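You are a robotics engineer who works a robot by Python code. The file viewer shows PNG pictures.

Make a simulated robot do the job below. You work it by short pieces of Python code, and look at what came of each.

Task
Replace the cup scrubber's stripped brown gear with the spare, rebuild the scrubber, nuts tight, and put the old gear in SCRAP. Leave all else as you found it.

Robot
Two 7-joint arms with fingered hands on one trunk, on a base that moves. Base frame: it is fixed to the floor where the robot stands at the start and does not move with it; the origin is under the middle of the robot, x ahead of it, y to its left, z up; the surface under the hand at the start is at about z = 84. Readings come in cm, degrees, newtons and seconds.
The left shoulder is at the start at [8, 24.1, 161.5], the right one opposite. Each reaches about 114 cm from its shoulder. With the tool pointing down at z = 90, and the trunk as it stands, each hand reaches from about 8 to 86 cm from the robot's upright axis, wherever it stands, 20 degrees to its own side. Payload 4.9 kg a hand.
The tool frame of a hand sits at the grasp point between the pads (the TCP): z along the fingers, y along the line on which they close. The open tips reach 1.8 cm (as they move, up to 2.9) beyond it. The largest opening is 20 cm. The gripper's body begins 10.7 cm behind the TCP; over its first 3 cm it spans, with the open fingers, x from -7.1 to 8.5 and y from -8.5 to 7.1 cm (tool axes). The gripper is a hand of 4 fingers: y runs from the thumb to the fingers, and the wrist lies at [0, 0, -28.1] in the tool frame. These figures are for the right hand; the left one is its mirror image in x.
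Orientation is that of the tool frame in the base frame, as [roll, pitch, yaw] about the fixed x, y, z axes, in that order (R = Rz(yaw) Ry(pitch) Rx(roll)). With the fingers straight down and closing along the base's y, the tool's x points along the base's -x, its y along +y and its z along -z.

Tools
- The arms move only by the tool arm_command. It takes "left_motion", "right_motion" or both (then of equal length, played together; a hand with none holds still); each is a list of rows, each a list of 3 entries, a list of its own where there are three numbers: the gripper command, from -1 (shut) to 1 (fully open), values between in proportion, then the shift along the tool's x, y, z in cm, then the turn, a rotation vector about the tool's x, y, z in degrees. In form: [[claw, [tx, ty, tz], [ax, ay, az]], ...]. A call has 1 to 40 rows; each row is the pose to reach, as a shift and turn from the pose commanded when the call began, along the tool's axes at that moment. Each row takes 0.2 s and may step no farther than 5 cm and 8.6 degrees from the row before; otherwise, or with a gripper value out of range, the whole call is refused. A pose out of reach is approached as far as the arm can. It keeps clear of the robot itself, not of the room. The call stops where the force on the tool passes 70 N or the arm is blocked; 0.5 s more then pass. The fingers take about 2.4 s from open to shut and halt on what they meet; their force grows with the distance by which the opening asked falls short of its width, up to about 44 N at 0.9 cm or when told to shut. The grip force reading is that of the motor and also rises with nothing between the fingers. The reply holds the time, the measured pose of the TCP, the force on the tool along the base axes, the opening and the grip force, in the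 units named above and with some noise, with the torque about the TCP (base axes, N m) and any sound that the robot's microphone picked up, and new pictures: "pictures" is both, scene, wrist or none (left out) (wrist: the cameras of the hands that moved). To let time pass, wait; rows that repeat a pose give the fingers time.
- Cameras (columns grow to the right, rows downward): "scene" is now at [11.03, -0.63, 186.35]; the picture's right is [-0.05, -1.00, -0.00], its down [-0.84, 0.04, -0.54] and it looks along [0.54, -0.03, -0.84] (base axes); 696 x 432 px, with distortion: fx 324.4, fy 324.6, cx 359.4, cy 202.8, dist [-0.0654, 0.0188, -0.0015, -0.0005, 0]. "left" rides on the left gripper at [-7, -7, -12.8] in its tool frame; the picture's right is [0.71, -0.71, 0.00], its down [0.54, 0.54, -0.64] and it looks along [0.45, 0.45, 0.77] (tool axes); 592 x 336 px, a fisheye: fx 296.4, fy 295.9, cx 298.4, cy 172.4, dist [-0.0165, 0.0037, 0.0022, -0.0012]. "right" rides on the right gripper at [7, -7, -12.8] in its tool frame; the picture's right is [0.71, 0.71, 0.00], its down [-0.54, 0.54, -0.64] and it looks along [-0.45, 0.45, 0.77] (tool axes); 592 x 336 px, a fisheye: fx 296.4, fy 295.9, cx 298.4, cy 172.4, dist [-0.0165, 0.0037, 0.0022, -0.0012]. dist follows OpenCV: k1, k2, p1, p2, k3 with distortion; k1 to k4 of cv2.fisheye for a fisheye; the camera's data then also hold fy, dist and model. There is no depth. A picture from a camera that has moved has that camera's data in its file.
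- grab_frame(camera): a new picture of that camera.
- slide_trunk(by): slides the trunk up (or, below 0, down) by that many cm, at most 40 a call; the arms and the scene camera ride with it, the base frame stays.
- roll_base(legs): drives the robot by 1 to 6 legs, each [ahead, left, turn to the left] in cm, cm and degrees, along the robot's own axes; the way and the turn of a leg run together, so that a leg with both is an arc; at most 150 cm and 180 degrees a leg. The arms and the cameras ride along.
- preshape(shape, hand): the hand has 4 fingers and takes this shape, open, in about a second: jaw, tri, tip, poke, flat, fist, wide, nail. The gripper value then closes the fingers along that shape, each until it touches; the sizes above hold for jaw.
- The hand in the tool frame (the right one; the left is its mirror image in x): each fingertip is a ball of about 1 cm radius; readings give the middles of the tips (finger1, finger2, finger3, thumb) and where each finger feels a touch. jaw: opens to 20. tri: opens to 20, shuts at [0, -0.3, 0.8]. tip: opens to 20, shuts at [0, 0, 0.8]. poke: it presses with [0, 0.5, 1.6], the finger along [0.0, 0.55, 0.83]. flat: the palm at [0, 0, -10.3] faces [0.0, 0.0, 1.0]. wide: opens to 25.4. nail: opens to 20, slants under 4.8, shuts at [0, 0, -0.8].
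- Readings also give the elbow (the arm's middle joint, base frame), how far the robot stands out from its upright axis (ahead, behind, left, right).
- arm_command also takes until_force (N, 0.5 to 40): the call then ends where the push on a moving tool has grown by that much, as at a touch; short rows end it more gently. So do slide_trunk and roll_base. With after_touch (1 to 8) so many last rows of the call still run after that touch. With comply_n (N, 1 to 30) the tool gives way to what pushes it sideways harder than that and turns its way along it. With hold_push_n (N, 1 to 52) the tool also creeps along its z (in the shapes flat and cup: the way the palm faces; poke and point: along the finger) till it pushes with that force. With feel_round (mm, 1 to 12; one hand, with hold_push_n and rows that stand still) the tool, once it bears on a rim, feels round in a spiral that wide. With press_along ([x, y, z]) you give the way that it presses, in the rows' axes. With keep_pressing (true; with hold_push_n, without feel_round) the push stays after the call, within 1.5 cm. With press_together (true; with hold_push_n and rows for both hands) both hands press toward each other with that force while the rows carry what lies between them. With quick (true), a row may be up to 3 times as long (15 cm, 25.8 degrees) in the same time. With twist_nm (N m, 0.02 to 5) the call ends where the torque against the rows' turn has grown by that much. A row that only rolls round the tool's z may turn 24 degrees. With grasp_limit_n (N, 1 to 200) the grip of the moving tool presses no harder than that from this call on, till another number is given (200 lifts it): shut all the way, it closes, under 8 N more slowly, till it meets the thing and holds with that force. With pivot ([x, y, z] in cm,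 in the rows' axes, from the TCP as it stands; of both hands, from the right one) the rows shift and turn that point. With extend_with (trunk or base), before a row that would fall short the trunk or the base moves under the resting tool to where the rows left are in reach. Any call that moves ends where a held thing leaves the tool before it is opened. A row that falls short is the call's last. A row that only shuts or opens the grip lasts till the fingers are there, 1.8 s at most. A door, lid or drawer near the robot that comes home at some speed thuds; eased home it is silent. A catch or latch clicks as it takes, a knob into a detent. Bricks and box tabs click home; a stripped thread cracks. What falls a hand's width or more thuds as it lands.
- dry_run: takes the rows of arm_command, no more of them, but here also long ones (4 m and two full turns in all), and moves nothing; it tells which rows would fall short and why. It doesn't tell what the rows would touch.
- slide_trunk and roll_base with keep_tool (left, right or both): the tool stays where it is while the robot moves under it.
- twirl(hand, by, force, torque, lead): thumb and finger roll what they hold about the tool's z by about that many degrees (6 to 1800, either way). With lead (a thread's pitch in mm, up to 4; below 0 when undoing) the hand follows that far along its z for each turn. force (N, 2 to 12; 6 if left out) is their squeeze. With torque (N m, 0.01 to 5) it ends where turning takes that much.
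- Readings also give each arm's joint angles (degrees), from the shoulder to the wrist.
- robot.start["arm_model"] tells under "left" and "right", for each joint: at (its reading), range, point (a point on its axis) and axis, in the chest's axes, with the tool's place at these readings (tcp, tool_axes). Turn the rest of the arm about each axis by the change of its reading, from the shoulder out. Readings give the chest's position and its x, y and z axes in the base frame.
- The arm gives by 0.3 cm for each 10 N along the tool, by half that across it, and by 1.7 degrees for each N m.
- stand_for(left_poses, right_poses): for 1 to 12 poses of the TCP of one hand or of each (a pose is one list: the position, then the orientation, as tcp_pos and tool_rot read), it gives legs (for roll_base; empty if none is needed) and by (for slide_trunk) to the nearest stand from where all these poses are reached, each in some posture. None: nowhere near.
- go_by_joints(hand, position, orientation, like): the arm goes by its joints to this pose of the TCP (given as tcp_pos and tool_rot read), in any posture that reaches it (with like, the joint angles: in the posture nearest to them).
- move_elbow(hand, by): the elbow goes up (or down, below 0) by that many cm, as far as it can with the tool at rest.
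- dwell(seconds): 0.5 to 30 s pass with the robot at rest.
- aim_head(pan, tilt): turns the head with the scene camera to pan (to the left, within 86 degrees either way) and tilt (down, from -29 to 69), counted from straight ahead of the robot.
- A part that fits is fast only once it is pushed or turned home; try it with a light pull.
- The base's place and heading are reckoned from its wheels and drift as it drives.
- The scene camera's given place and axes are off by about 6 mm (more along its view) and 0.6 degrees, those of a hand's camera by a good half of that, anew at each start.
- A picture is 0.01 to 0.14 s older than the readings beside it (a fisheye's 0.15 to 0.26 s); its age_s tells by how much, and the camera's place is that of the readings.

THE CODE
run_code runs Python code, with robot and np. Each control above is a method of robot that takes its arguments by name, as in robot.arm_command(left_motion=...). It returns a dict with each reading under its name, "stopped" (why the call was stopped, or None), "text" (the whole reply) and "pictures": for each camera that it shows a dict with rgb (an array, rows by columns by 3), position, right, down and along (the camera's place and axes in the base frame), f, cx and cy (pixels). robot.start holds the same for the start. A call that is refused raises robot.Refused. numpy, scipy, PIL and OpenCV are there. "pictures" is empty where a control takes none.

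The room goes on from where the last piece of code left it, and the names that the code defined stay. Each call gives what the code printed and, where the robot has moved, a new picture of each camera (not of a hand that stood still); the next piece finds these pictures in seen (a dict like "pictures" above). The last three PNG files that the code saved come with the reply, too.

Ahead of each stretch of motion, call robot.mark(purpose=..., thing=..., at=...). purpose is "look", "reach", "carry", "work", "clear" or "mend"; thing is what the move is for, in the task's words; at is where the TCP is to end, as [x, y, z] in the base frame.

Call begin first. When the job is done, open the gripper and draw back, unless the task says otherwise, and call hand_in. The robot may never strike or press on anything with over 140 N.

Request:
begin()

```text
The code runs in /workdir/runs/start0.
time: 0.0
left_tcp_pos: [57.06, 14.27, 102.38]
left_tool_rot: [-180.0, -0.1, 180.0]
left_contact_force: [-0.6, -1.1, 0.2]
left_ft_torque: [0.01, -0.01, -0.03]
left_width: 19.98
left_grasp_force: 0.0
left_shape: jaw
left_fingertips: [[-11.03, -0.06, 0.86], [0.02, 10.95, 0.76], [10.99, 0.03, 0.76], [-0.02, -11.03, 0.77]]
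left_joint angles: [-10.3, 7.6, -1.2, 106.3, 0.2, -113.8, 101.5]
left_elbow: [17.98, 21.94, 117.57]
right_tcp_pos: [65.36, -29.53, 106.53]
right_tool_rot: [180.0, 0.0, 179.9]
right_contact_force: [-0.5, 0.4, -0.4]
right_ft_torque: [0.0, -0.04, 0.02]
right_width: 20.02
right_grasp_force: 0.1
right_shape: jaw
right_fingertips: [[10.92, 0.04, 0.77], [0.05, 10.94, 0.79], [-10.84, -0.01, 0.85], [0.06, -11.03, 0.83]]
right_joint angles: [53.2, 76.9, -112.1, 97.7, 72.9, -70.5, -39.9]
right_elbow: [37.12, -56.56, 150.07]
trunk travel left (down, up): [-63.3, 20.7]
robot x, y, heading: [0.11, 0.15, 0.0]
stands out: [77.3, 30.0, 33.0, 64.7]
chest position: [0.66, -0.17, 161.43]
chest axes: [[1.0, 0.0, -0.004], [0.0, 1.0, 0.0014], [0.004, -0.0014, 1.0]]
head pan, tilt: [-3.0, 57.2]
at 0 s; pictures: scene, right, left
```

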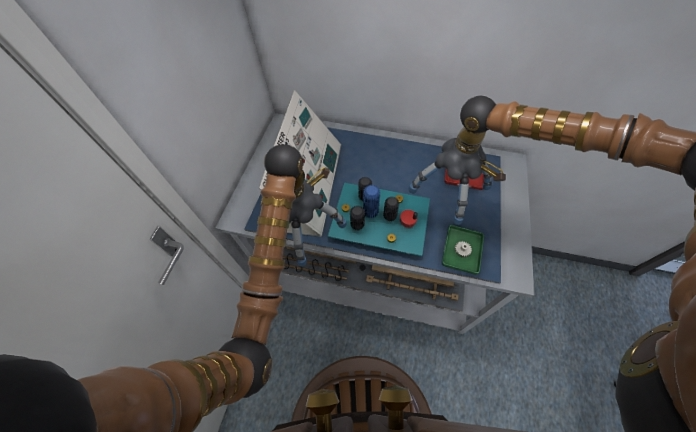

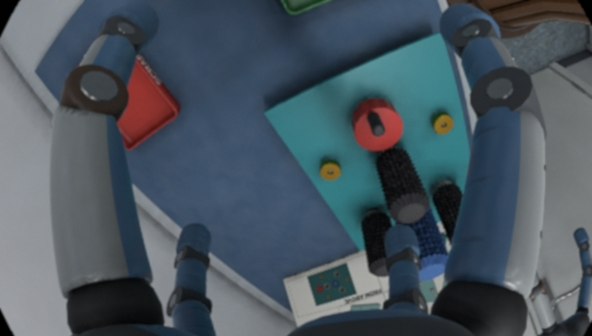

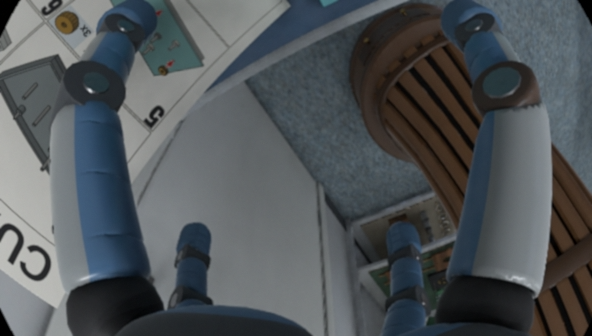

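```python
from PIL import Image
import cv2, json
print(robot.start.keys())
P=robot.start['pictures']
for k,v in P.items():
    print(k,{a:(b if a!='rgb' else b.shape) for a,b in v.items()})
def save(im,name,box=None,s=3):
    if isinstance(im,dict): im=im['rgb']
    if box: im=im[box[1]:box[3],box[0]:box[2]]
    Image.fromarray(cv2.resize(np.ascontiguousarray(im),None,fx=s,fy=s,interpolation=cv2.INTER_CUBIC)).save(name)
save(P['scene'],'a.png',(230,80,530,300),4)
save(P['right'],'b.png',None,2)
save(P['left'],'c.png',None,2)
print(robot.start['arm_model'])
```

```text
dict_keys(['stopped', 'text', 'time', 'left_tcp_pos', 'left_tool_rot', 'left_contact_force', 'left_ft_torque', 'left_width', 'left_grasp_force', 'left_shape', 'left_fingertips', 'left_joint angles', 'left_elbow', 'right_tcp_pos', 'right_tool_rot', 'right_contact_force', 'right_ft_torque', 'right_width', 'right_grasp_force', 'right_shape', 'right_fingertips', 'right_joint angles', 'right_elbow', 'trunk travel left (down, up)', 'robot x, y, heading', 'stands out', 'chest position', 'chest axes', 'head pan, tilt', 'pictures', 'arm_model'])
scene {'position': array([ 11.03,  -0.63, 186.35]), 'right': array([-0.0516, -0.9987, -0.0011]), 'down': array([-0.842 ,  0.0441, -0.5377]), 'along': array([ 0.5371, -0.0268, -0.8431]), 'f': 324.4, 'cx': 359.4, 'cy': 202.8, 'fy': 324.6, 'dist': array([-0.0654,  0.0188, -0.0015, -0.0005,  0.    ]), 'model': 'radial', 'age_s': 0.075, 'rgb': (432, 696, 3)}
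right {'position': array([ 58.29, -36.71, 119.44]), 'right': array([-7.070e-01,  7.072e-01,  4.000e-04]), 'down': array([0.5423, 0.5417, 0.6421]), 'along': array([ 0.454 ,  0.4542, -0.7666]), 'f': 296.4, 'cx': 298.4, 'cy': 172.4, 'fy': 295.9, 'dist': array([-0.0165,  0.0037,  0.0022, -0.0012]), 'model': 'fisheye', 'age_s': 0.233, 'rgb': (336, 592, 3)}
left {'position': array([ 64.01,   7.35, 115.04]), 'right': array([-0.7079, -0.7064,  0.    ]), 'down': array([-0.5405,  0.5417,  0.6438]), 'along': array([-0.4547,  0.4557, -0.7652]), 'f': 296.4, 'cx': 298.4, 'cy': 172.4, 'fy': 295.9, 'dist': array([-0.0165,  0.0037,  0.0022, -0.0012]), 'model': 'fisheye', 'age_s': 0.242, 'rgb': (336, 592, 3)}
{'left': {'at': [-10.26, 7.65, -1.2, 106.29, 0.16, -113.76, 101.51], 'range': [[-107.0, 107.0], [-66.0, 124.0], [-147.0, 147.0], [2.0, 147.0], [-164.0, 164.0], [-115.0, 115.0], [-172.0, 172.0]], 'point': [[7.31, 24.33, 11.04], [7.35, 24.31, 0.01], [9.16, 23.98, -13.28], [17.4, 22.38, -43.72], [30.88, 19.65, -42.09], [55.97, 14.54, -30.59], [56.02, 14.53, -37.59]], 'axis': [[-0.004, 0.0014, 1.0], [-0.1781, -0.984, 0.0006], [-0.1349, 0.025, 0.9905], [-0.1984, -0.9801, -0.0023], [-0.894, 0.1819, -0.4095], [-0.1995, -0.9799, 0.0002], [-0.007, 0.0017, 1.0]], 'slides': [False, False, False, False, False, False, False], 'tcp': [56.17, 14.49, -58.66], 'tool_axes': [[-1.0, -0.0001, -0.007], [-0.0001, 1.0, -0.0017], [0.007, -0.0017, -1.0]]}, 'right': {'at': [53.18, 76.88, -112.09, 97.67, 72.92, -70.47, -39.94], 'range': [[-107.0, 107.0], [-66.0, 124.0], [-147.0, 147.0], [2.0, 147.0], [-164.0, 164.0], [-115.0, 115.0], [-172.0, 172.0]], 'point': [[7.31, -23.86, 11.11], [7.35, -23.88, 0.08], [15.19, -34.34, -2.92], [36.36, -56.17, -11.43], [47.17, -49.5, -16.92], [64.23, -29.24, -26.22], [64.29,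 -29.26, -33.22]], 'axis': [[0.004, -0.0014, -1.0], [-0.8005, -0.5993, -0.0024], [0.5846, -0.7799, -0.2235], [0.4234, 0.0583, 0.9041], [0.6079, 0.7216, -0.3312], [0.7664, -0.6423, 0.0074], [0.0077, -0.0023, -1.0]], 'slides': [False, False, False, False, False, False, False], 'tcp': [64.45, -29.3, -54.29], 'tool_axes': [[-1.0, 0.0004, -0.0077], [0.0005, 1.0, -0.0023], [0.0077, -0.0023, -1.0]]}}
at 0 s; pictures: a.png, b.png, c.png
```

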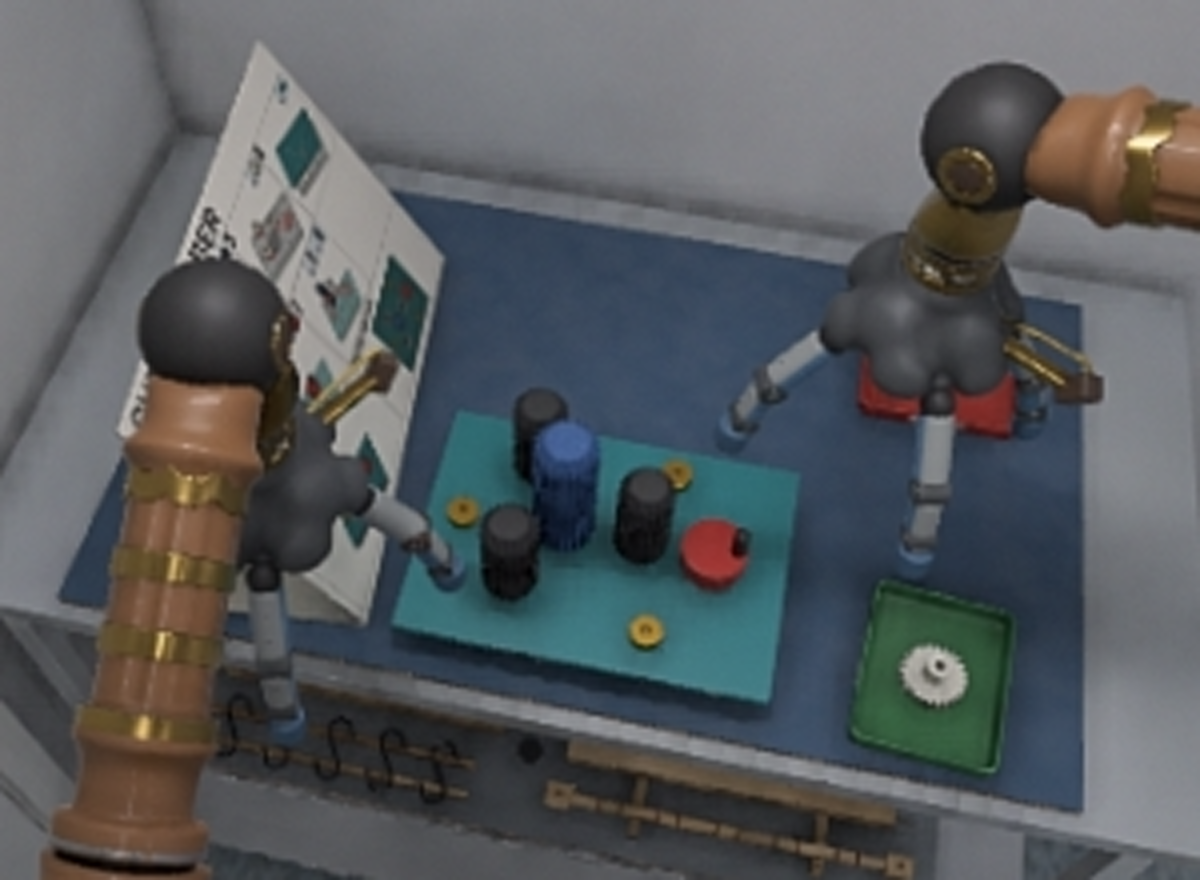

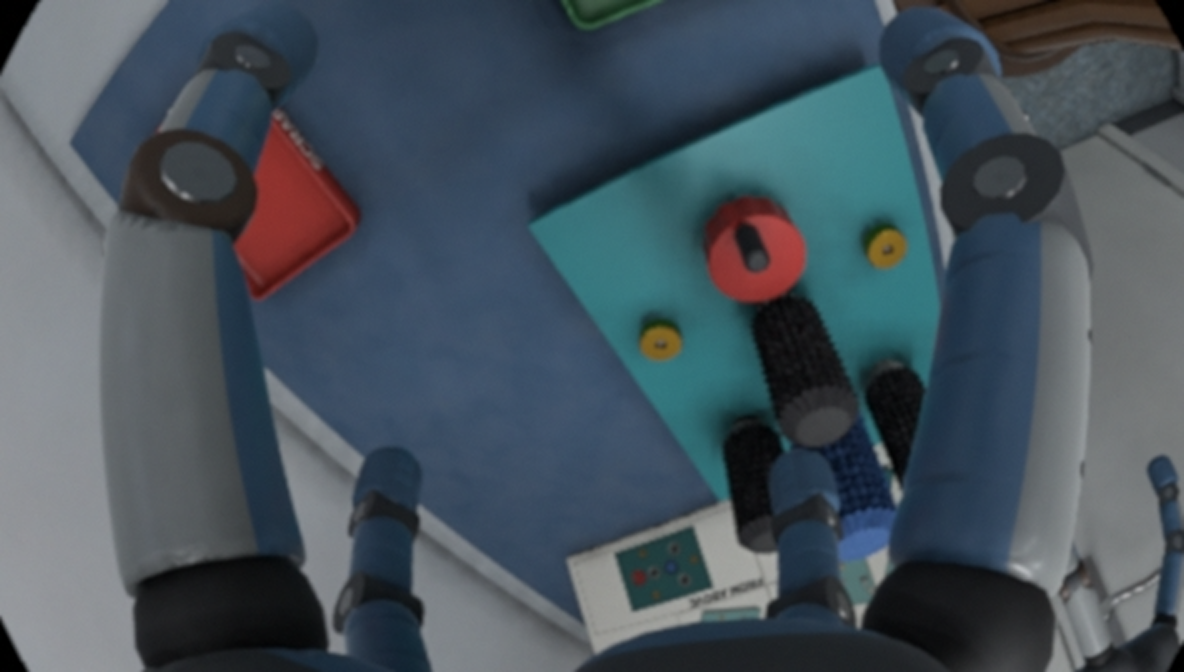

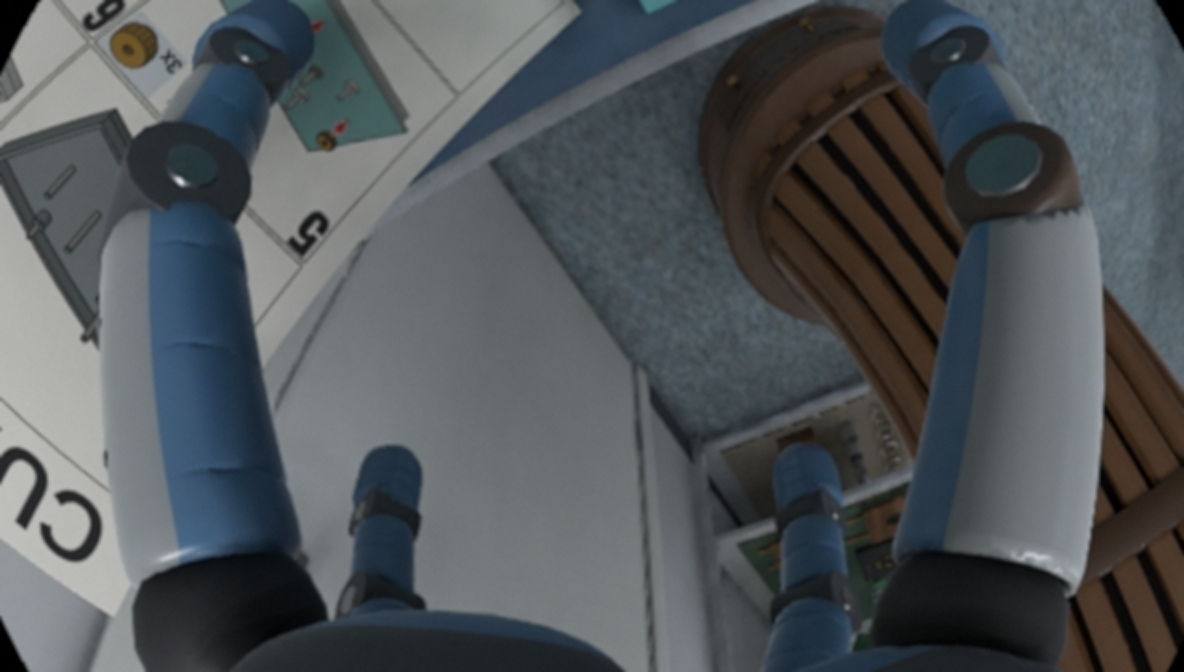

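```python
from scipy.spatial.transform import Rotation as Rot
def Kmat(c): return np.array([[c['f'],0,c['cx']],[0,c.get('fy',c['f']),c['cy']],[0,0,1.]])
def camR(c): return np.stack([c['right'],c['down'],c['along']],1)
def ray(c,uv):
    uv=np.array(uv,float).reshape(-1,1,2)
    if c['model']=='fisheye':
        n=cv2.fisheye.undistortPoints(uv,Kmat(c),np.array(c['dist'],float))
    else:
        n=cv2.undistortPoints(uv,Kmat(c),np.array(c['dist'],float))
    n=n.reshape(-1,2); d=np.c_[n,np.ones(len(n))]@camR(c).T
    d/=np.linalg.norm(d,axis=1,keepdims=True)
    return d if len(d)>1 else d[0]
def onz(c,uv,z):
    d=ray(c,uv); p=np.array(c['position'])
    t=(z-p[2])/d[...,2]
    return p+d*np.asarray(t)[...,None]
def proj(c,X):
    X=np.array(X,float).reshape(-1,3); Y=(X-c['position'])@camR(c)
    if c['model']=='fisheye':
        r=np.hypot(Y[:,0],Y[:,1]); th=np.arctan2(r,Y[:,2]); k=c['dist']
        td=th*(1+k[0]*th**2+k[1]*th**4+k[2]*th**6+k[3]*th**8)
        s=td/np.maximum(r,1e-9)
        uv=np.c_[c['f']*Y[:,0]*s+c['cx'],c['fy']*Y[:,1]*s+c['cy']]
    else:
        uv=cv2.projectPoints(Y.reshape(-1,1,3),np.zeros(3),np.zeros(3),Kmat(c),np.array(c['dist'],float))[0].reshape(-1,2)
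    return uv if len(uv)>1 else uv[0]
def tri(obs):
    A=np.zeros((3,3));b=np.zeros(3)
    for c,uv in obs:
        d=ray(c,uv);M=np.eye(3)-np.outer(d,d);A+=M;b+=M@c['position']
    X=np.linalg.solve(A,b)
    return X,[np.round(proj(c,X)-uv,1) for c,uv in obs]
np.set_printoptions(precision=2,suppress=True,linewidth=160)
S0,R0,L0=P['scene'],P['right'],P['left']
def sa(x,y): return (230+(x+.5)/4-.5,80+(y+.5)/4-.5)
def rb(x,y): return ((x+.5)/2-.5,(y+.5)/2-.5)
for n,a,b in [('nutfar',(678,473),(660,342)),('nutnear',(646,630),(886,248)),('cornerFR',(799,474),(531,226)),('cornerNR',(769,699),(880,67)),('brushR top',(648,484),(822,424)),('crankknob',(742,537),(756,260)),('manual BR',(445,258),(568,557)),('scrap',(861,410),(357,216))]:
    print(n,tri([(S0,sa(*a)),(R0,rb(*b))]))
for n,a in [('cNL',(393,627)),('cFL',(460,411)),('cFR',(799,474)),('cNR',(769,699)),('nutL',(462,510))]:
    print(n,onz(S0,sa(*a),87))
for n,a in [('matNL',(62,600)),('matNR',(1083,808)),('matFR',(1081,305)),('man1',(365,622)),('man2',(445,258)),('spare',(935,675)),('tableNL',(0,610)),('tableFR',(1195,288)),('tableFL',(180,133))]:
    print(n,onz(S0,sa(*a),84))
```

```text
nutfar (array([ 72.17, -17.63,  91.78]), [array([0.2, 1. ]), array([-1.4,  2.5])])
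nutnear (array([ 57.6 , -13.32,  91.47]), [array([0.2, 0.3]), array([-0.3,  0.8])])
cornerFR (array([ 71.88, -28.37,  91.3 ]), [array([0.3, 0.8]), array([-1.2,  2.6])])
cornerNR (array([ 51.68, -22.55,  90.38]), [array([-0.3, -0.3]), array([ 0.2, -1.2])])
brushR top (array([ 65.57, -13.59, 100.5 ]), [array([0.2, 1.1]), array([-1.8,  3.2])])
crankknob (array([ 63.17, -21.3 ,  96.19]), [array([0.1, 0.3]), array([-0.4,  1. ])])
manual BR (array([102.82,   2.51,  86.52]), [array([-0.3,  1.6]), array([-2.1,  2.1])])
scrap (array([ 80.3 , -36.14,  88.46]), [array([0.1, 1.2]), array([-2.1,  3.2])])
cNL [61.31  7.66 87.  ]
cFL [83.76  1.32 87.  ]
cFR [ 75.   -29.59  87.  ]
cNR [ 53.01 -23.41  87.  ]
nutL [72.75  1.44 87.  ]
matNL [66.96 37.6  84.  ]
matNR [ 43.1  -48.57  84.  ]
matFR [ 96.33 -63.72  84.  ]
man1 [63.45 10.37 84.  ]
man2 [106.07   2.43  84.  ]
spare [ 55.66 -38.86  84.  ]
tableNL [66.21 43.08 84.  ]
tableFR [ 98.11 -76.82  84.  ]
tableFL [127.11  32.46  84.  ]
at 0 s; pictures: none, as the robot has not moved
```

```python
for zb in (84,85,86):
  b1=onz(S0,sa(365,622),zb);b2=onz(S0,sa(445,258),zb)
  e=(b2-b1)/np.linalg.norm(b2-b1)
  for z in (105,108,111,114):
    t1=onz(S0,sa(122,435),z);t2=onz(S0,sa(260,42),z)
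    print(zb,z,t1,t2,np.linalg.norm(t2-t1).round(1),np.linalg.norm(b2-b1).round(1),((t1-b1)@e).round(1),((t2-b2)@e).round(1))
import inspect
print([m for m in dir(robot) if not m.startswith('_')])
```

```text
84 105 [ 69.7   27.05 105.  ] [115.68  19.11 105.  ] 46.7 43.4 3.1 6.4
84 108 [ 67.53  26.03 108.  ] [111.82  18.39 108.  ] 44.9 43.4 1.1 2.7
84 111 [ 65.37  25.01 111.  ] [107.96  17.66 111.  ] 43.2 43.4 -0.8 -0.9
84 114 [ 63.21  23.98 114.  ] [104.1   16.93 114.  ] 41.5 43.4 -2.7 -4.6
85 105 [ 69.7   27.05 105.  ] [115.68  19.11 105.  ] 46.7 42.9 3.6 7.3
85 108 [ 67.53  26.03 108.  ] [111.82  18.39 108.  ] 44.9 42.9 1.6 3.6
85 111 [ 65.37  25.01 111.  ] [107.96  17.66 111.  ] 43.2 42.9 -0.3 -0.0
85 114 [ 63.21  23.98 114.  ] [104.1   16.93 114.  ] 41.5 42.9 -2.2 -3.7
86 105 [ 69.7   27.05 105.  ] [115.68  19.11 105.  ] 46.7 42.5 4.1 8.2
86 108 [ 67.53  26.03 108.  ] [111.82  18.39 108.  ] 44.9 42.5 2.1 4.5
86 111 [ 65.37  25.01 111.  ] [107.96  17.66 111.  ] 43.2 42.5 0.2 0.9
86 114 [ 63.21  23.98 114.  ] [104.1   16.93 114.  ] 41.5 42.5 -1.8 -2.8
['Refused', 'start']
at 0 s; pictures: none, as the robot has not moved
```

```python
st=dict(robot.start)
D=np.diag([-1.,1,-1])
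def Rz(a): return Rot.from_euler('z',a,degrees=True).as_matrix()
def Rd(yaw): return Rz(yaw)@D
def rv(v): return Rot.from_rotvec(np.array(v,float),degrees=True).as_matrix()
def eul(R): return Rot.from_matrix(R).as_euler('xyz',degrees=True)
def pose(h='right',s=None):
    s=s or st
    return np.array(s[h+'_tcp_pos'],float),Rot.from_euler('xyz',s[h+'_tool_rot'],degrees=True).as_matrix()
def upd(r):
    for k,v in r.items():
        if k!='pictures': st[k]=v
    return r
def show(h='right',r=None):
    r=r or st
    print('t',r.get('time'),'stop',r.get('stopped'),'|pos',r[h+'_tcp_pos'],'rot',r[h+'_tool_rot'],'F',r[h+'_contact_force'],'T',r[h+'_ft_torque'],'w',r[h+'_width'],'g',r[h+'_grasp_force'])
cmd={h:list(pose(h)) for h in ('left','right')}
grip={'left':1.,'right':1.}
def path(h,wps,v=4.0,w=7.0,n=None,blend=3.0,ease=True):
    """wps: list of (pos,R,grip); returns list of (p,R,g) along a rounded path"""
    p0,R0=cmd[h]; pts=[(np.array(p0),R0,grip[h])]
    for p,R,g in wps:
        q=pts[-1]; pts.append((q[0] if p is None else np.array(p,float),q[1] if R is None else R,q[2] if g is None else g))
    # dense, in units of rows
    Pp=[pts[0][0]];Rr=[np.zeros(3)];Gg=[pts[0][2]]
    dt=0.05
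    for a,b in zip(pts[:-1],pts[1:]):
        dr=Rot.from_matrix(a[1].T@b[1]).as_rotvec(degrees=True)
        L=max(np.linalg.norm(b[0]-a[0])/v,np.linalg.norm(dr)/w,abs(b[2]-a[2])/0.2,0.1)
        m=int(np.ceil(L/dt))
        for i in range(1,m+1):
            s=i/m;Pp.append(a[0]+s*(b[0]-a[0]));Gg.append(a[2]+s*(b[2]-a[2]))
            Rr.append(Rot.from_matrix(R0.T@a[1]@rv(dr*s)).as_rotvec(degrees=True))
    A=np.c_[np.array(Pp),np.array(Rr),np.array(Gg)]
    k=max(1,int(blend/v/dt*2)) if ease else 1
    if k>1:
        B=np.r_[np.repeat(A[:1],k-1,0),A,np.repeat(A[-1:],k-1,0)]
        C=np.cumsum(np.r_[np.zeros((1,7)),B],0);A=(C[k:]-C[:-k])/k
    N=n or int(np.ceil((len(A)-1)*dt))
    out=[]
    for i in range(1,N+1):
        x=i/N*(len(A)-1);j=min(int(x),len(A)-2);a=A[j]+(x-j)*(A[j+1]-A[j])
        out.append((a[:3],R0@rv(a[3:6]),float(np.clip(a[6],-1,1))))
    return out
def rows(h,seq):
    p0,R0=cmd[h]
    return [[float(g),(R0.T@(p-p0)).tolist(),Rot.from_matrix(R0.T@R).as_rotvec(degrees=True).tolist()] for p,R,g in seq]
def run(h,seq,resync=False,quiet=False,**kw):
    r=upd(robot.arm_command(**{h+'_motion':rows(h,seq)},**kw))
    grip[h]=seq[-1][2]
    if r['stopped'] or resync or 'hold_push_n' in kw or 'comply_n' in kw: cmd[h]=list(pose(h))
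    else: cmd[h]=[np.array(seq[-1][0]),seq[-1][1]]
    if not quiet: show(h,r)
    return r
def go(h,wps,v=4.0,w=7.0,blend=3.0,n=None,ease=True,hold=0,**kw):
    seq=path(h,wps,v,w,n,blend,ease); seq+= [seq[-1]]*hold
    return run(h,seq,**kw)
def dry(h,wps,**k):
    r=robot.dry_run(**{h+'_motion':rows(h,path(h,wps,**k))}); print(r['text']); return r
az=np.radians(79); axis=np.array([np.sin(az),-np.cos(az),0])
Rlook=rv(axis*18)@Rd(34); print(Rlook[:,2], Rlook@np.array([-.45,.45,.77]))
plook=np.array([80,-16,124.])-Rlook@np.array([7,-7,-12.8]); print(plook)
dry('right',[([67,-27,114],None,None),(plook,Rlook,None)])
```

```text
[ 0.06  0.3  -0.95] [ 0.16  0.83 -0.54]
[ 82.55  -2.88 114.89]
every row is in reach
right fingertips at the last pose, as now bent (base frame): [[73.4, -8.3, 111.9], [76.2, 6.1, 116.7], [91.3, 3.2, 116.7], [88.6, -11.3, 111.9]]
at 0 s; pictures: scene
```

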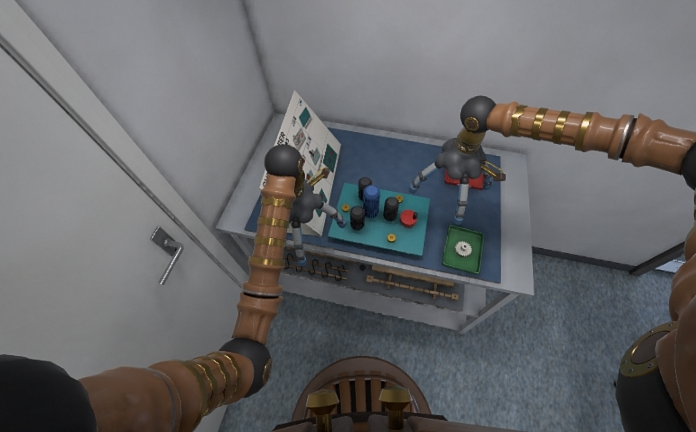

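```python
robot.mark(purpose='look',thing='the scrubber manual',at=plook.tolist())
r=go('right',[([68,-26,113.5],rv(axis*3)@Rd(6),None),(plook,Rlook,None)])
M1=robot.grab_frame(camera='right')
print(M1.keys())
M1=M1['pictures']['right']
save(M1['rgb'][::-1,::-1],'a.png',None,2.5)
```

```text
t 2.9 stop None |pos [82.41, -2.96, 115.26] rot [166.9, 12.4, -147.4] F [-0.5, 0.8, -0.6] T [-0.02, -0.02, 0.01] w 20.02 g 0.0
dict_keys(['stopped', 'text', 'taken', 'pictures'])
at 3 s; pictures: scene, right, a.png
```

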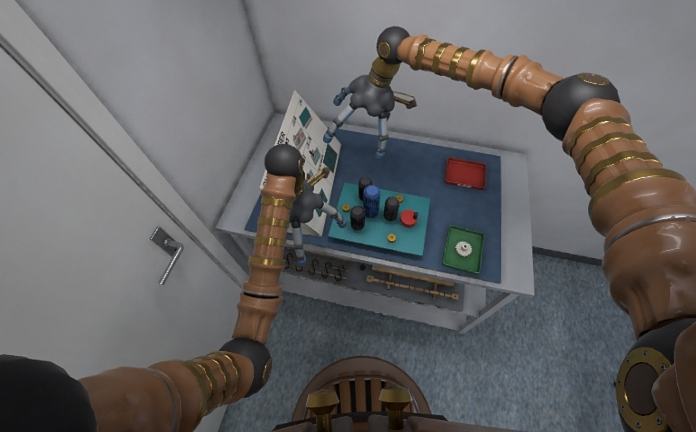

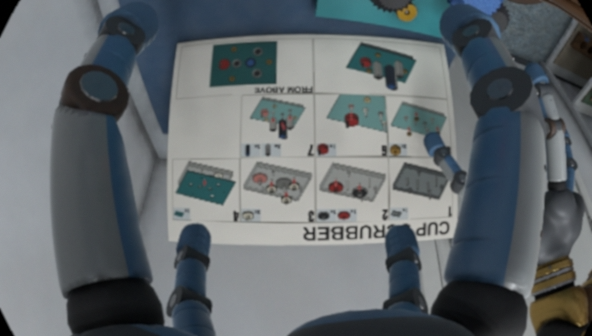

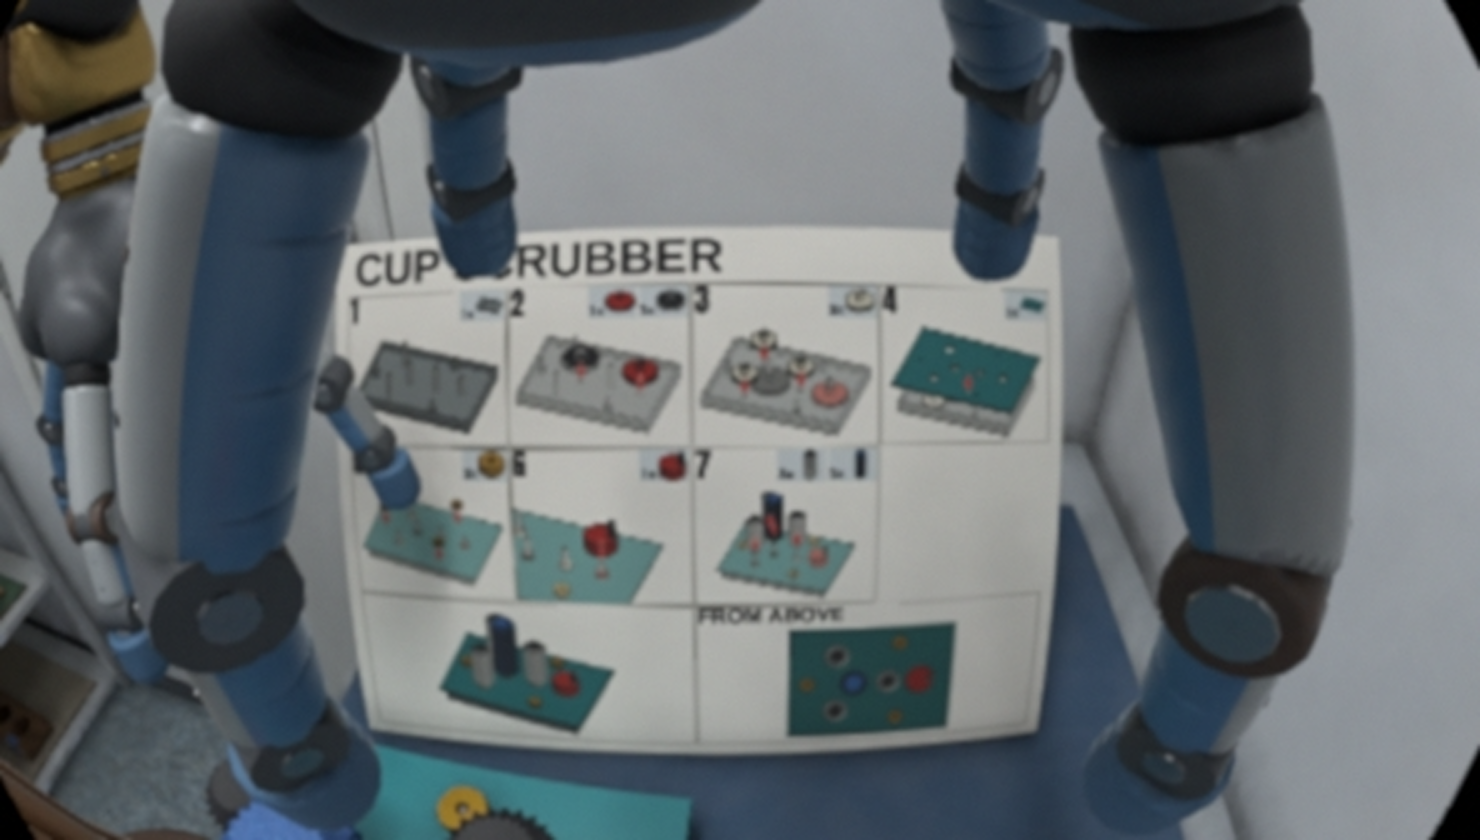

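```python
def stack(cam,n=6):
    fs=[robot.grab_frame(camera=cam)['pictures'][cam] for i in range(n)]
    c=dict(fs[-1]); c['rgbf']=np.mean([f['rgb'].astype(np.float32) for f in fs],0); c['rgb']=c['rgbf'].round().astype(np.uint8)
    for k in ('position','right','down','along'): c[k]=np.mean([f[k] for f in fs],0)
    return c
def sharp(im,s=1.0,a=1.2):
    im=im.astype(np.float32); return np.clip(im+a*(im-cv2.GaussianBlur(im,(0,0),s)),0,255).astype(np.uint8)
M1=stack('right',10)
im=sharp(M1['rgbf'][::-1,::-1],1.2,2.0)
save(im,'a.png',(135,110,290,245),8)
save(im,'b.png',(270,110,430,245),8)
S1=stack('scene',8)
save(sharp(S1['rgbf']),'c.png',(320,145,500,285),7)
print(st['time'])
```

```text
2.9
at 3 s; pictures: a.png, b.png, c.png
```

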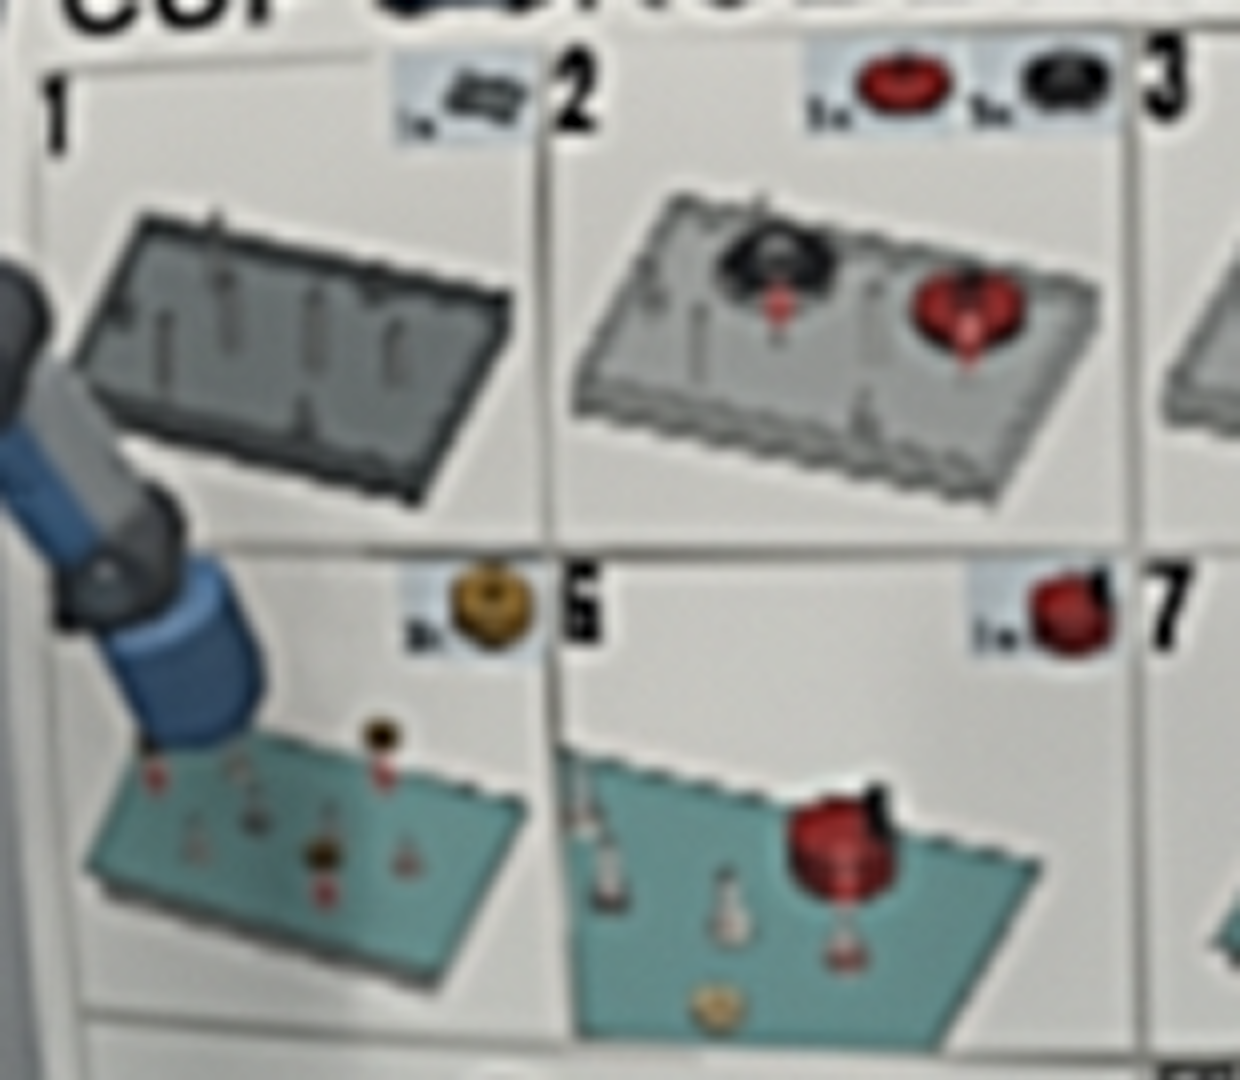

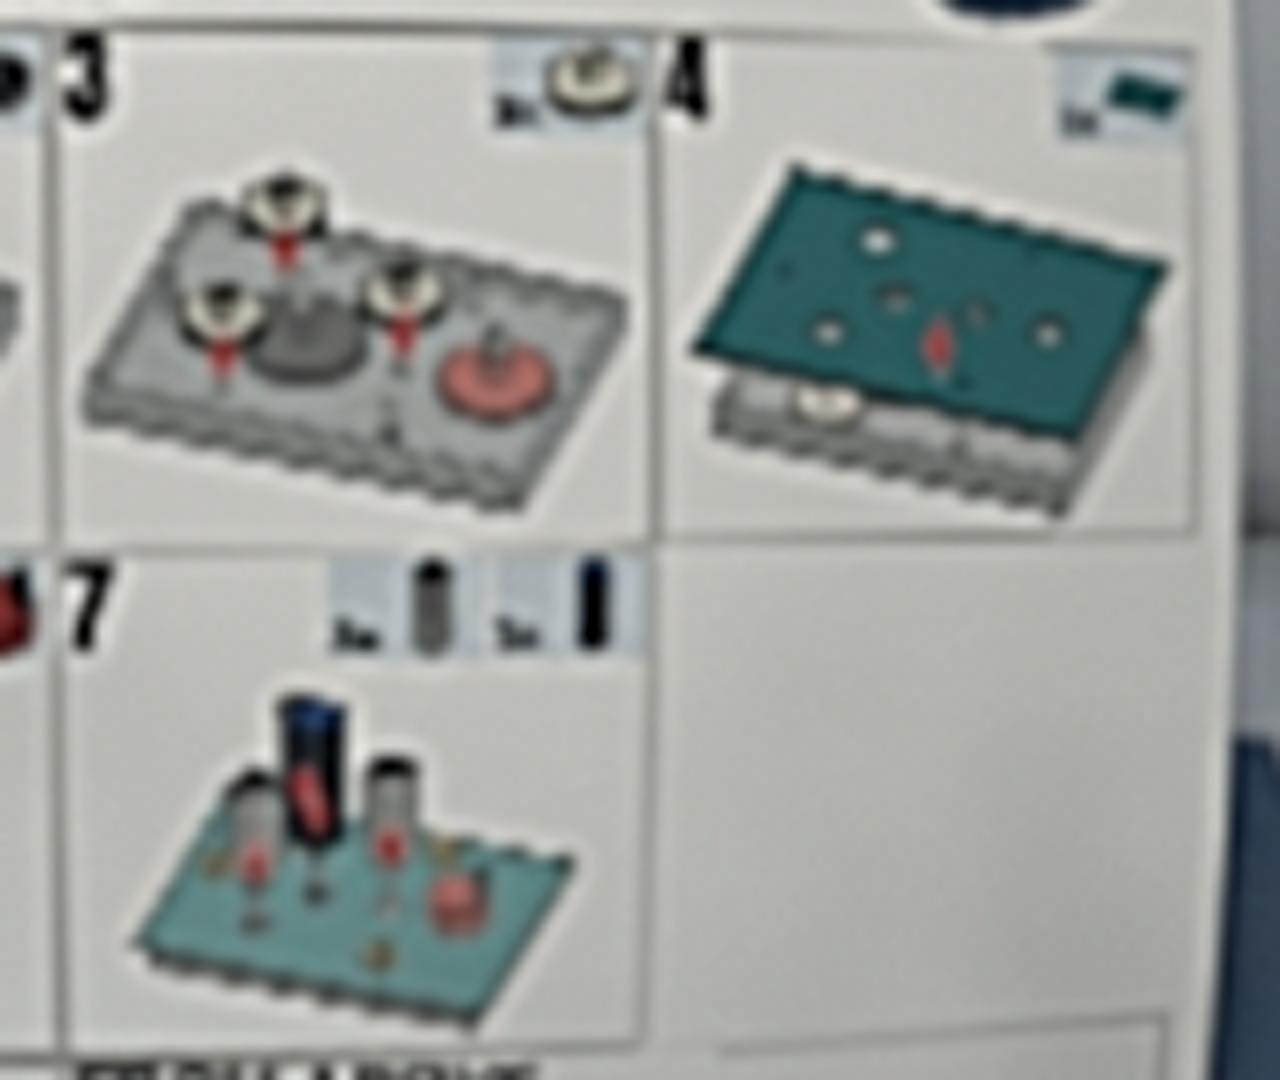

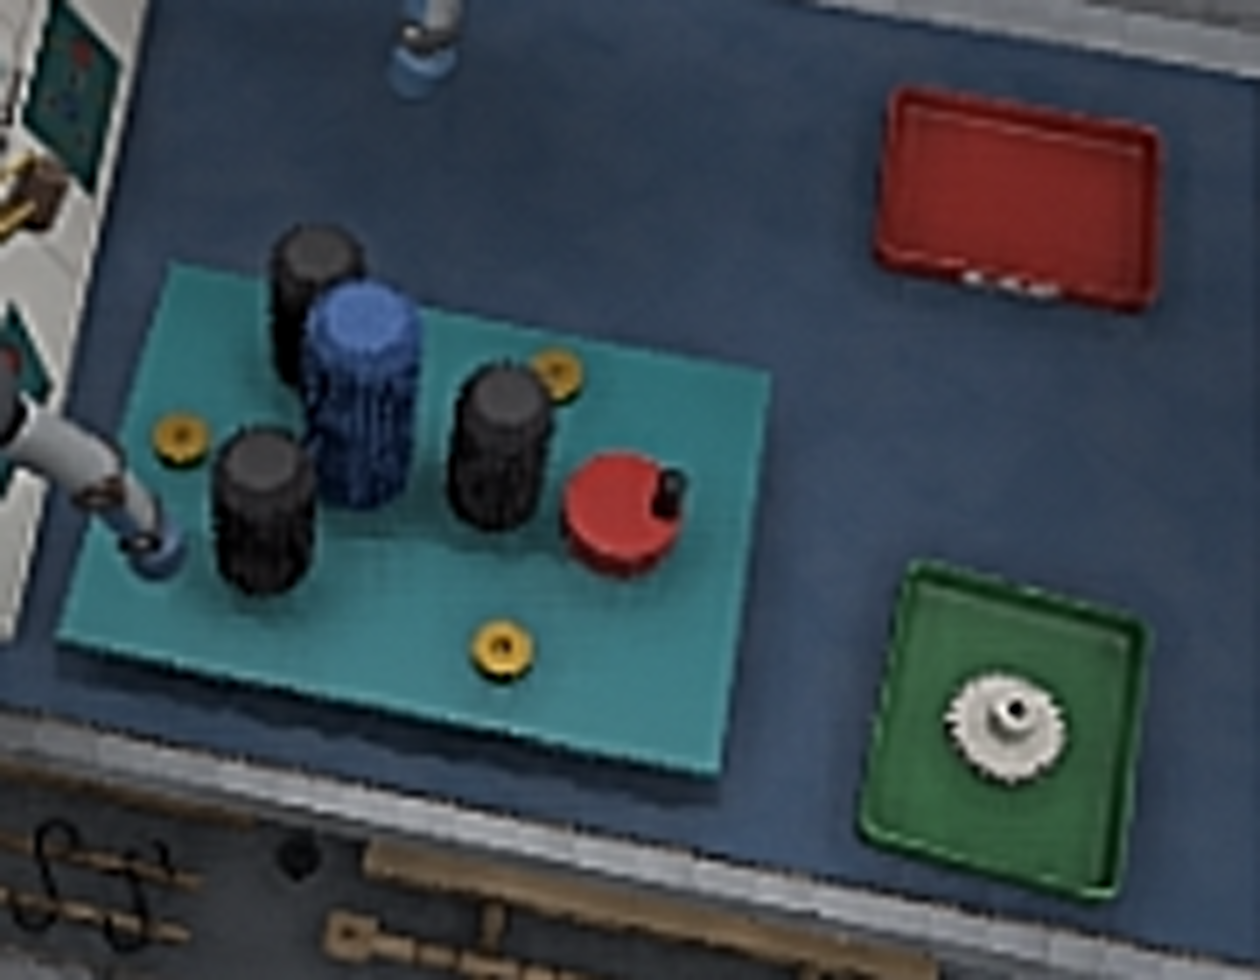

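```python
def sc(x,y): return (320+(x+.5)/7-.5,145+(y+.5)/7-.5)
for a in [(495,165),(560,260),(637,368),(690,445)]: print('floor',onz(L0,rb(*a),0))
for a in [(216,229),(275,113),(528,152),(534,294)]: print('table',onz(S1,a,84))
for a in [(250,280),(215,420),(160,236),(178,248),(162,283)]: print(a,ray(S1,a),onz(S1,a,105),onz(S1,a,0))
for z in (88,89,90,91):
    C=[onz(S1,sc(*a),z) for a in [(57,633),(171,263),(771,373),(720,768)]]
    print(z,np.array(C)[:,:2].ravel(),[np.linalg.norm(C[i]-C[(i+1)%4]).round(2) for i in range(4)])
for n,a,z in [('blue',(365,320),103),('bNL',(266,461),99.7),('bFL',(319,250),99.7),('bR',(507,393),99.7),('nL',(181,436),90.8),('nF',(556,372),90.8),('nN',(503,648),90.8),('crank',(622,505),92.5),('spare',(1006,727),85.5)]:
    print(n,onz(S1,sc(*a),z))
for n,aa in [('green',[(860,838),(912,562),(1150,622),(1115,900)]),('red',[(876,255),(893,88),(1163,126),(1155,300)])]:
    print(n,[onz(S1,sc(*a),86.5)[:2] for a in aa])
print(st['text'])
```

```text
floor [45.64 56.04  0.  ]
floor [19.65 63.85  0.  ]
floor [-17.24  74.02   0.  ]
floor [-52.01  83.99   0.  ]
table [67.68 48.28 84.  ]
table [126.87  32.28  84.  ]
table [ 97.88 -76.45  84.  ]
table [ 38.29 -58.42  84.  ]
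(250, 280) [ 0.32  0.3  -0.9 ] [ 40.5   26.55 105.  ] [78.43 61.49  0.  ]
(215, 420) [-0.02  0.36 -0.93] [  9.38  30.54 105.  ] [ 7.1  70.64  0.  ]
(160, 236) [ 0.41  0.51 -0.76] [ 54.53  54.19 105.  ] [110.59 124.85   0.  ]
(178, 248) [ 0.38  0.47 -0.79] [ 50.54  47.98 105.  ] [101.44 110.61   0.  ]
(162, 283) [ 0.29  0.5  -0.81] [ 40.55  49.89 105.  ] [ 78.55 114.98   0.  ]
88 [ 61.32   7.69  83.11   1.6   74.45 -29.34  52.61 -23.27] [np.float64(22.62), np.float64(32.13), np.float64(22.66), np.float64(32.16)]
89 [ 60.81   7.6   82.37   1.58  73.8  -29.05  52.19 -23.04] [np.float64(22.39), np.float64(31.81), np.float64(22.43), np.float64(31.83)]
90 [ 60.3    7.52  81.64   1.56  73.16 -28.75  51.77 -22.81] [np.float64(22.16), np.float64(31.48), np.float64(22.2), np.float64(31.5)]
91 [ 59.79   7.44  80.91   1.54  72.51 -28.46  51.35 -22.57] [np.float64(21.93), np.float64(31.15), np.float64(21.97), np.float64(31.18)]
blue [ 68.53  -7.27 103.  ]
bNL [63.43 -2.59 99.7 ]
bFL [74.93 -5.66 99.7 ]
bR [ 66.46 -13.69  99.7 ]
nL [70.46  1.33 90.8 ]
nF [ 73.27 -17.65  90.8 ]
nN [ 58.02 -13.38  90.8 ]
crank [ 64.43 -19.61  92.5 ]
spare [ 54.99 -38.16  85.5 ]
green [array([ 49.35, -29.65]), array([ 63.77, -35.  ]), array([ 59.74, -46.26]), array([ 45.6 , -40.98])]
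red [array([ 82.77, -36.86]), array([ 94.53, -40.18]), array([ 91.  , -55.23]), array([ 79.01, -51.56])]
time: 2.9
left_tcp_pos: [57.06, 14.31, 102.42]
left_tool_rot: [-180.0, -0.1, 180.0]
left_contact_force: [0.2, -0.2, 0.2]
left_ft_torque: [-0.02, 0.01, 0.01]
left_width: 19.98
left_grasp_force: 0.1
left_shape: jaw
left_fingertips: [[-11.03, -0.06, 0.86], [0.02, 10.95, 0.76], [10.99, 0.03, 0.76], [-0.02, -11.03, 0.77]]
left_joint angles: [-10.3, 7.7, -1.3, 106.5, 0.1, -114.0, 101.6]
left_elbow: [17.72, 22.07, 117.62]
right_tcp_pos: [82.41, -2.96, 115.26]
right_tool_rot: [166.9, 12.4, -147.4]
right_contact_force: [-0.5, 0.8, -0.6]
right_ft_torque: [-0.02, -0.02, 0.01]
right_width: 20.02
right_grasp_force: 0.0
right_shape: jaw
right_fingertips: [[10.92, 0.04, 0.77], [0.05, 10.94, 0.79], [-10.84, -0.01, 0.85], [0.06, -11.03, 0.83]]
right_joint angles: [23.6, 75.6, -94.7, 67.9, 88.9, -65.6, -81.3]
right_elbow: [49.2, -37.89, 149.96]
right joints allow a turn about the tool's z of: [250.0, -90.0]
trunk travel left (down, up): [-63.3, 20.7]
robot x, y, heading: [0.11, 0.15, 0.0]
stands out: [93.1, 30.0, 33.1, 45.7]
chest position: [0.59, -0.08, 161.3]
chest axes: [[1.0, 0.0, -0.0046], [0.0, 1.0, 0.0006], [0.0046, -0.0006, 1.0]]
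head pan, tilt: [-3.0, 57.2]
at 3 s; pictures: none, as the robot has not moved
```

```python
robot.mark(purpose='clear',thing='room over the scrubber',at=[36,28,96])
r=go('left',[([48,16,101],None,None),([36,28,96],None,None)],pictures='none')
print(st['left_elbow'],st['left_joint angles'])
robot.mark(purpose='reach',thing='cup scrubber (stand within reach)',at=[82.4,-3,115.3])
r=upd(robot.roll_base(legs=[[9,-10,0]],keep_tool='right'))
print(r['text'])
for h in cmd: cmd[h]=list(pose(h))
```

```text
t 5.7 stop None |pos [35.69, 27.94, 95.94] rot [-180.0, -0.1, 180.0] F [0.4, -0.9, 0.2] T [0.02, 0.01, -0.02] w 19.98 g 0.0
[-6.01, 25.61, 118.48] [-3.8, -23.2, 8.1, 126.4, 3.2, -103.3, 87.1]
time: 9.1
left_tcp_pos: [44.53, 18.09, 95.99]
left_tool_rot: [-179.9, -0.1, 180.0]
left_contact_force: [0.3, -0.1, -0.1]
left_ft_torque: [0.0, 0.0, 0.01]
left_width: 19.98
left_grasp_force: 0.1
left_shape: jaw
left_fingertips: [[-11.03, -0.06, 0.86], [0.02, 10.95, 0.76], [10.99, 0.03, 0.76], [-0.02, -11.03, 0.77]]
left_joint angles: [-3.8, -23.2, 8.1, 126.4, 3.2, -103.4, 87.1]
left_elbow: [3.24, 15.6, 118.4]
right_tcp_pos: [82.41, -2.78, 115.02]
right_tool_rot: [167.3, 12.6, -147.3]
right_contact_force: [0.1, -0.8, -0.3]
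right_ft_torque: [0.01, 0.0, 0.0]
right_width: 20.02
right_grasp_force: 0.0
right_shape: jaw
right_fingertips: [[10.92, 0.04, 0.77], [0.05, 10.94, 0.79], [-10.84, -0.01, 0.85], [0.06, -11.03, 0.83]]
right_joint angles: [21.2, 75.6, -97.7, 82.6, 81.5, -63.5, -62.2]
right_elbow: [58.56, -45.94, 149.48]
trunk travel left (down, up): [-63.1, 20.9]
robot x, y, heading: [8.76, -9.97, 0.1]
stands out: [84.1, 30.0, 40.1, 43.5]
chest position: [9.33, -9.91, 161.4]
chest axes: [[1.0, -0.0006, -0.0031], [0.0006, 1.0, -0.0005], [0.0031, 0.0005, 1.0]]
head pan, tilt: [-3.0, 57.2]
at 9 s; pictures: scene, left
```

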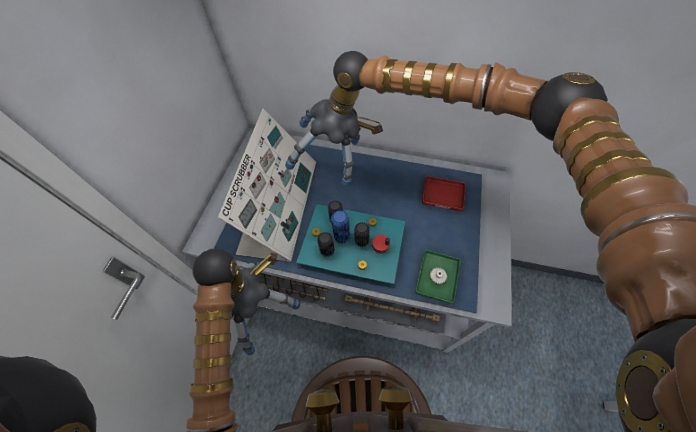

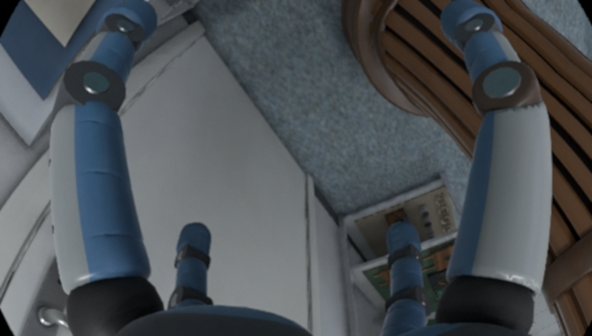

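```python
S2=stack('scene',8)
def G(w): return w/10-1
robot.mark(purpose='reach',thing='blue brush',at=[68.5,-7.3,102])
r=go('right',[([68.5,-7.3,111],Rd(30),G(14))],hold=1)
print(st['right_fingertips'])
H1=stack('right',6)
save(sharp(H1['rgbf']),'a.png',None,2.5)
save(sharp(S2['rgbf']),'b.png',(290,170,480,310),7)
```

```text
t 11.6 stop None |pos [68.2, -7.36, 111.11] rot [180.0, -0.1, -150.0] F [0.6, 0.1, -0.9] T [-0.01, 0.0, -0.02] w 13.85 g 0.1
[[8.03, -0.01, 0.79], [0.0, 8.05, 0.78], [-7.94, 0.07, 0.85], [0.0, -7.95, 0.78]]
at 12 s; pictures: scene, right, a.png, b.png
```

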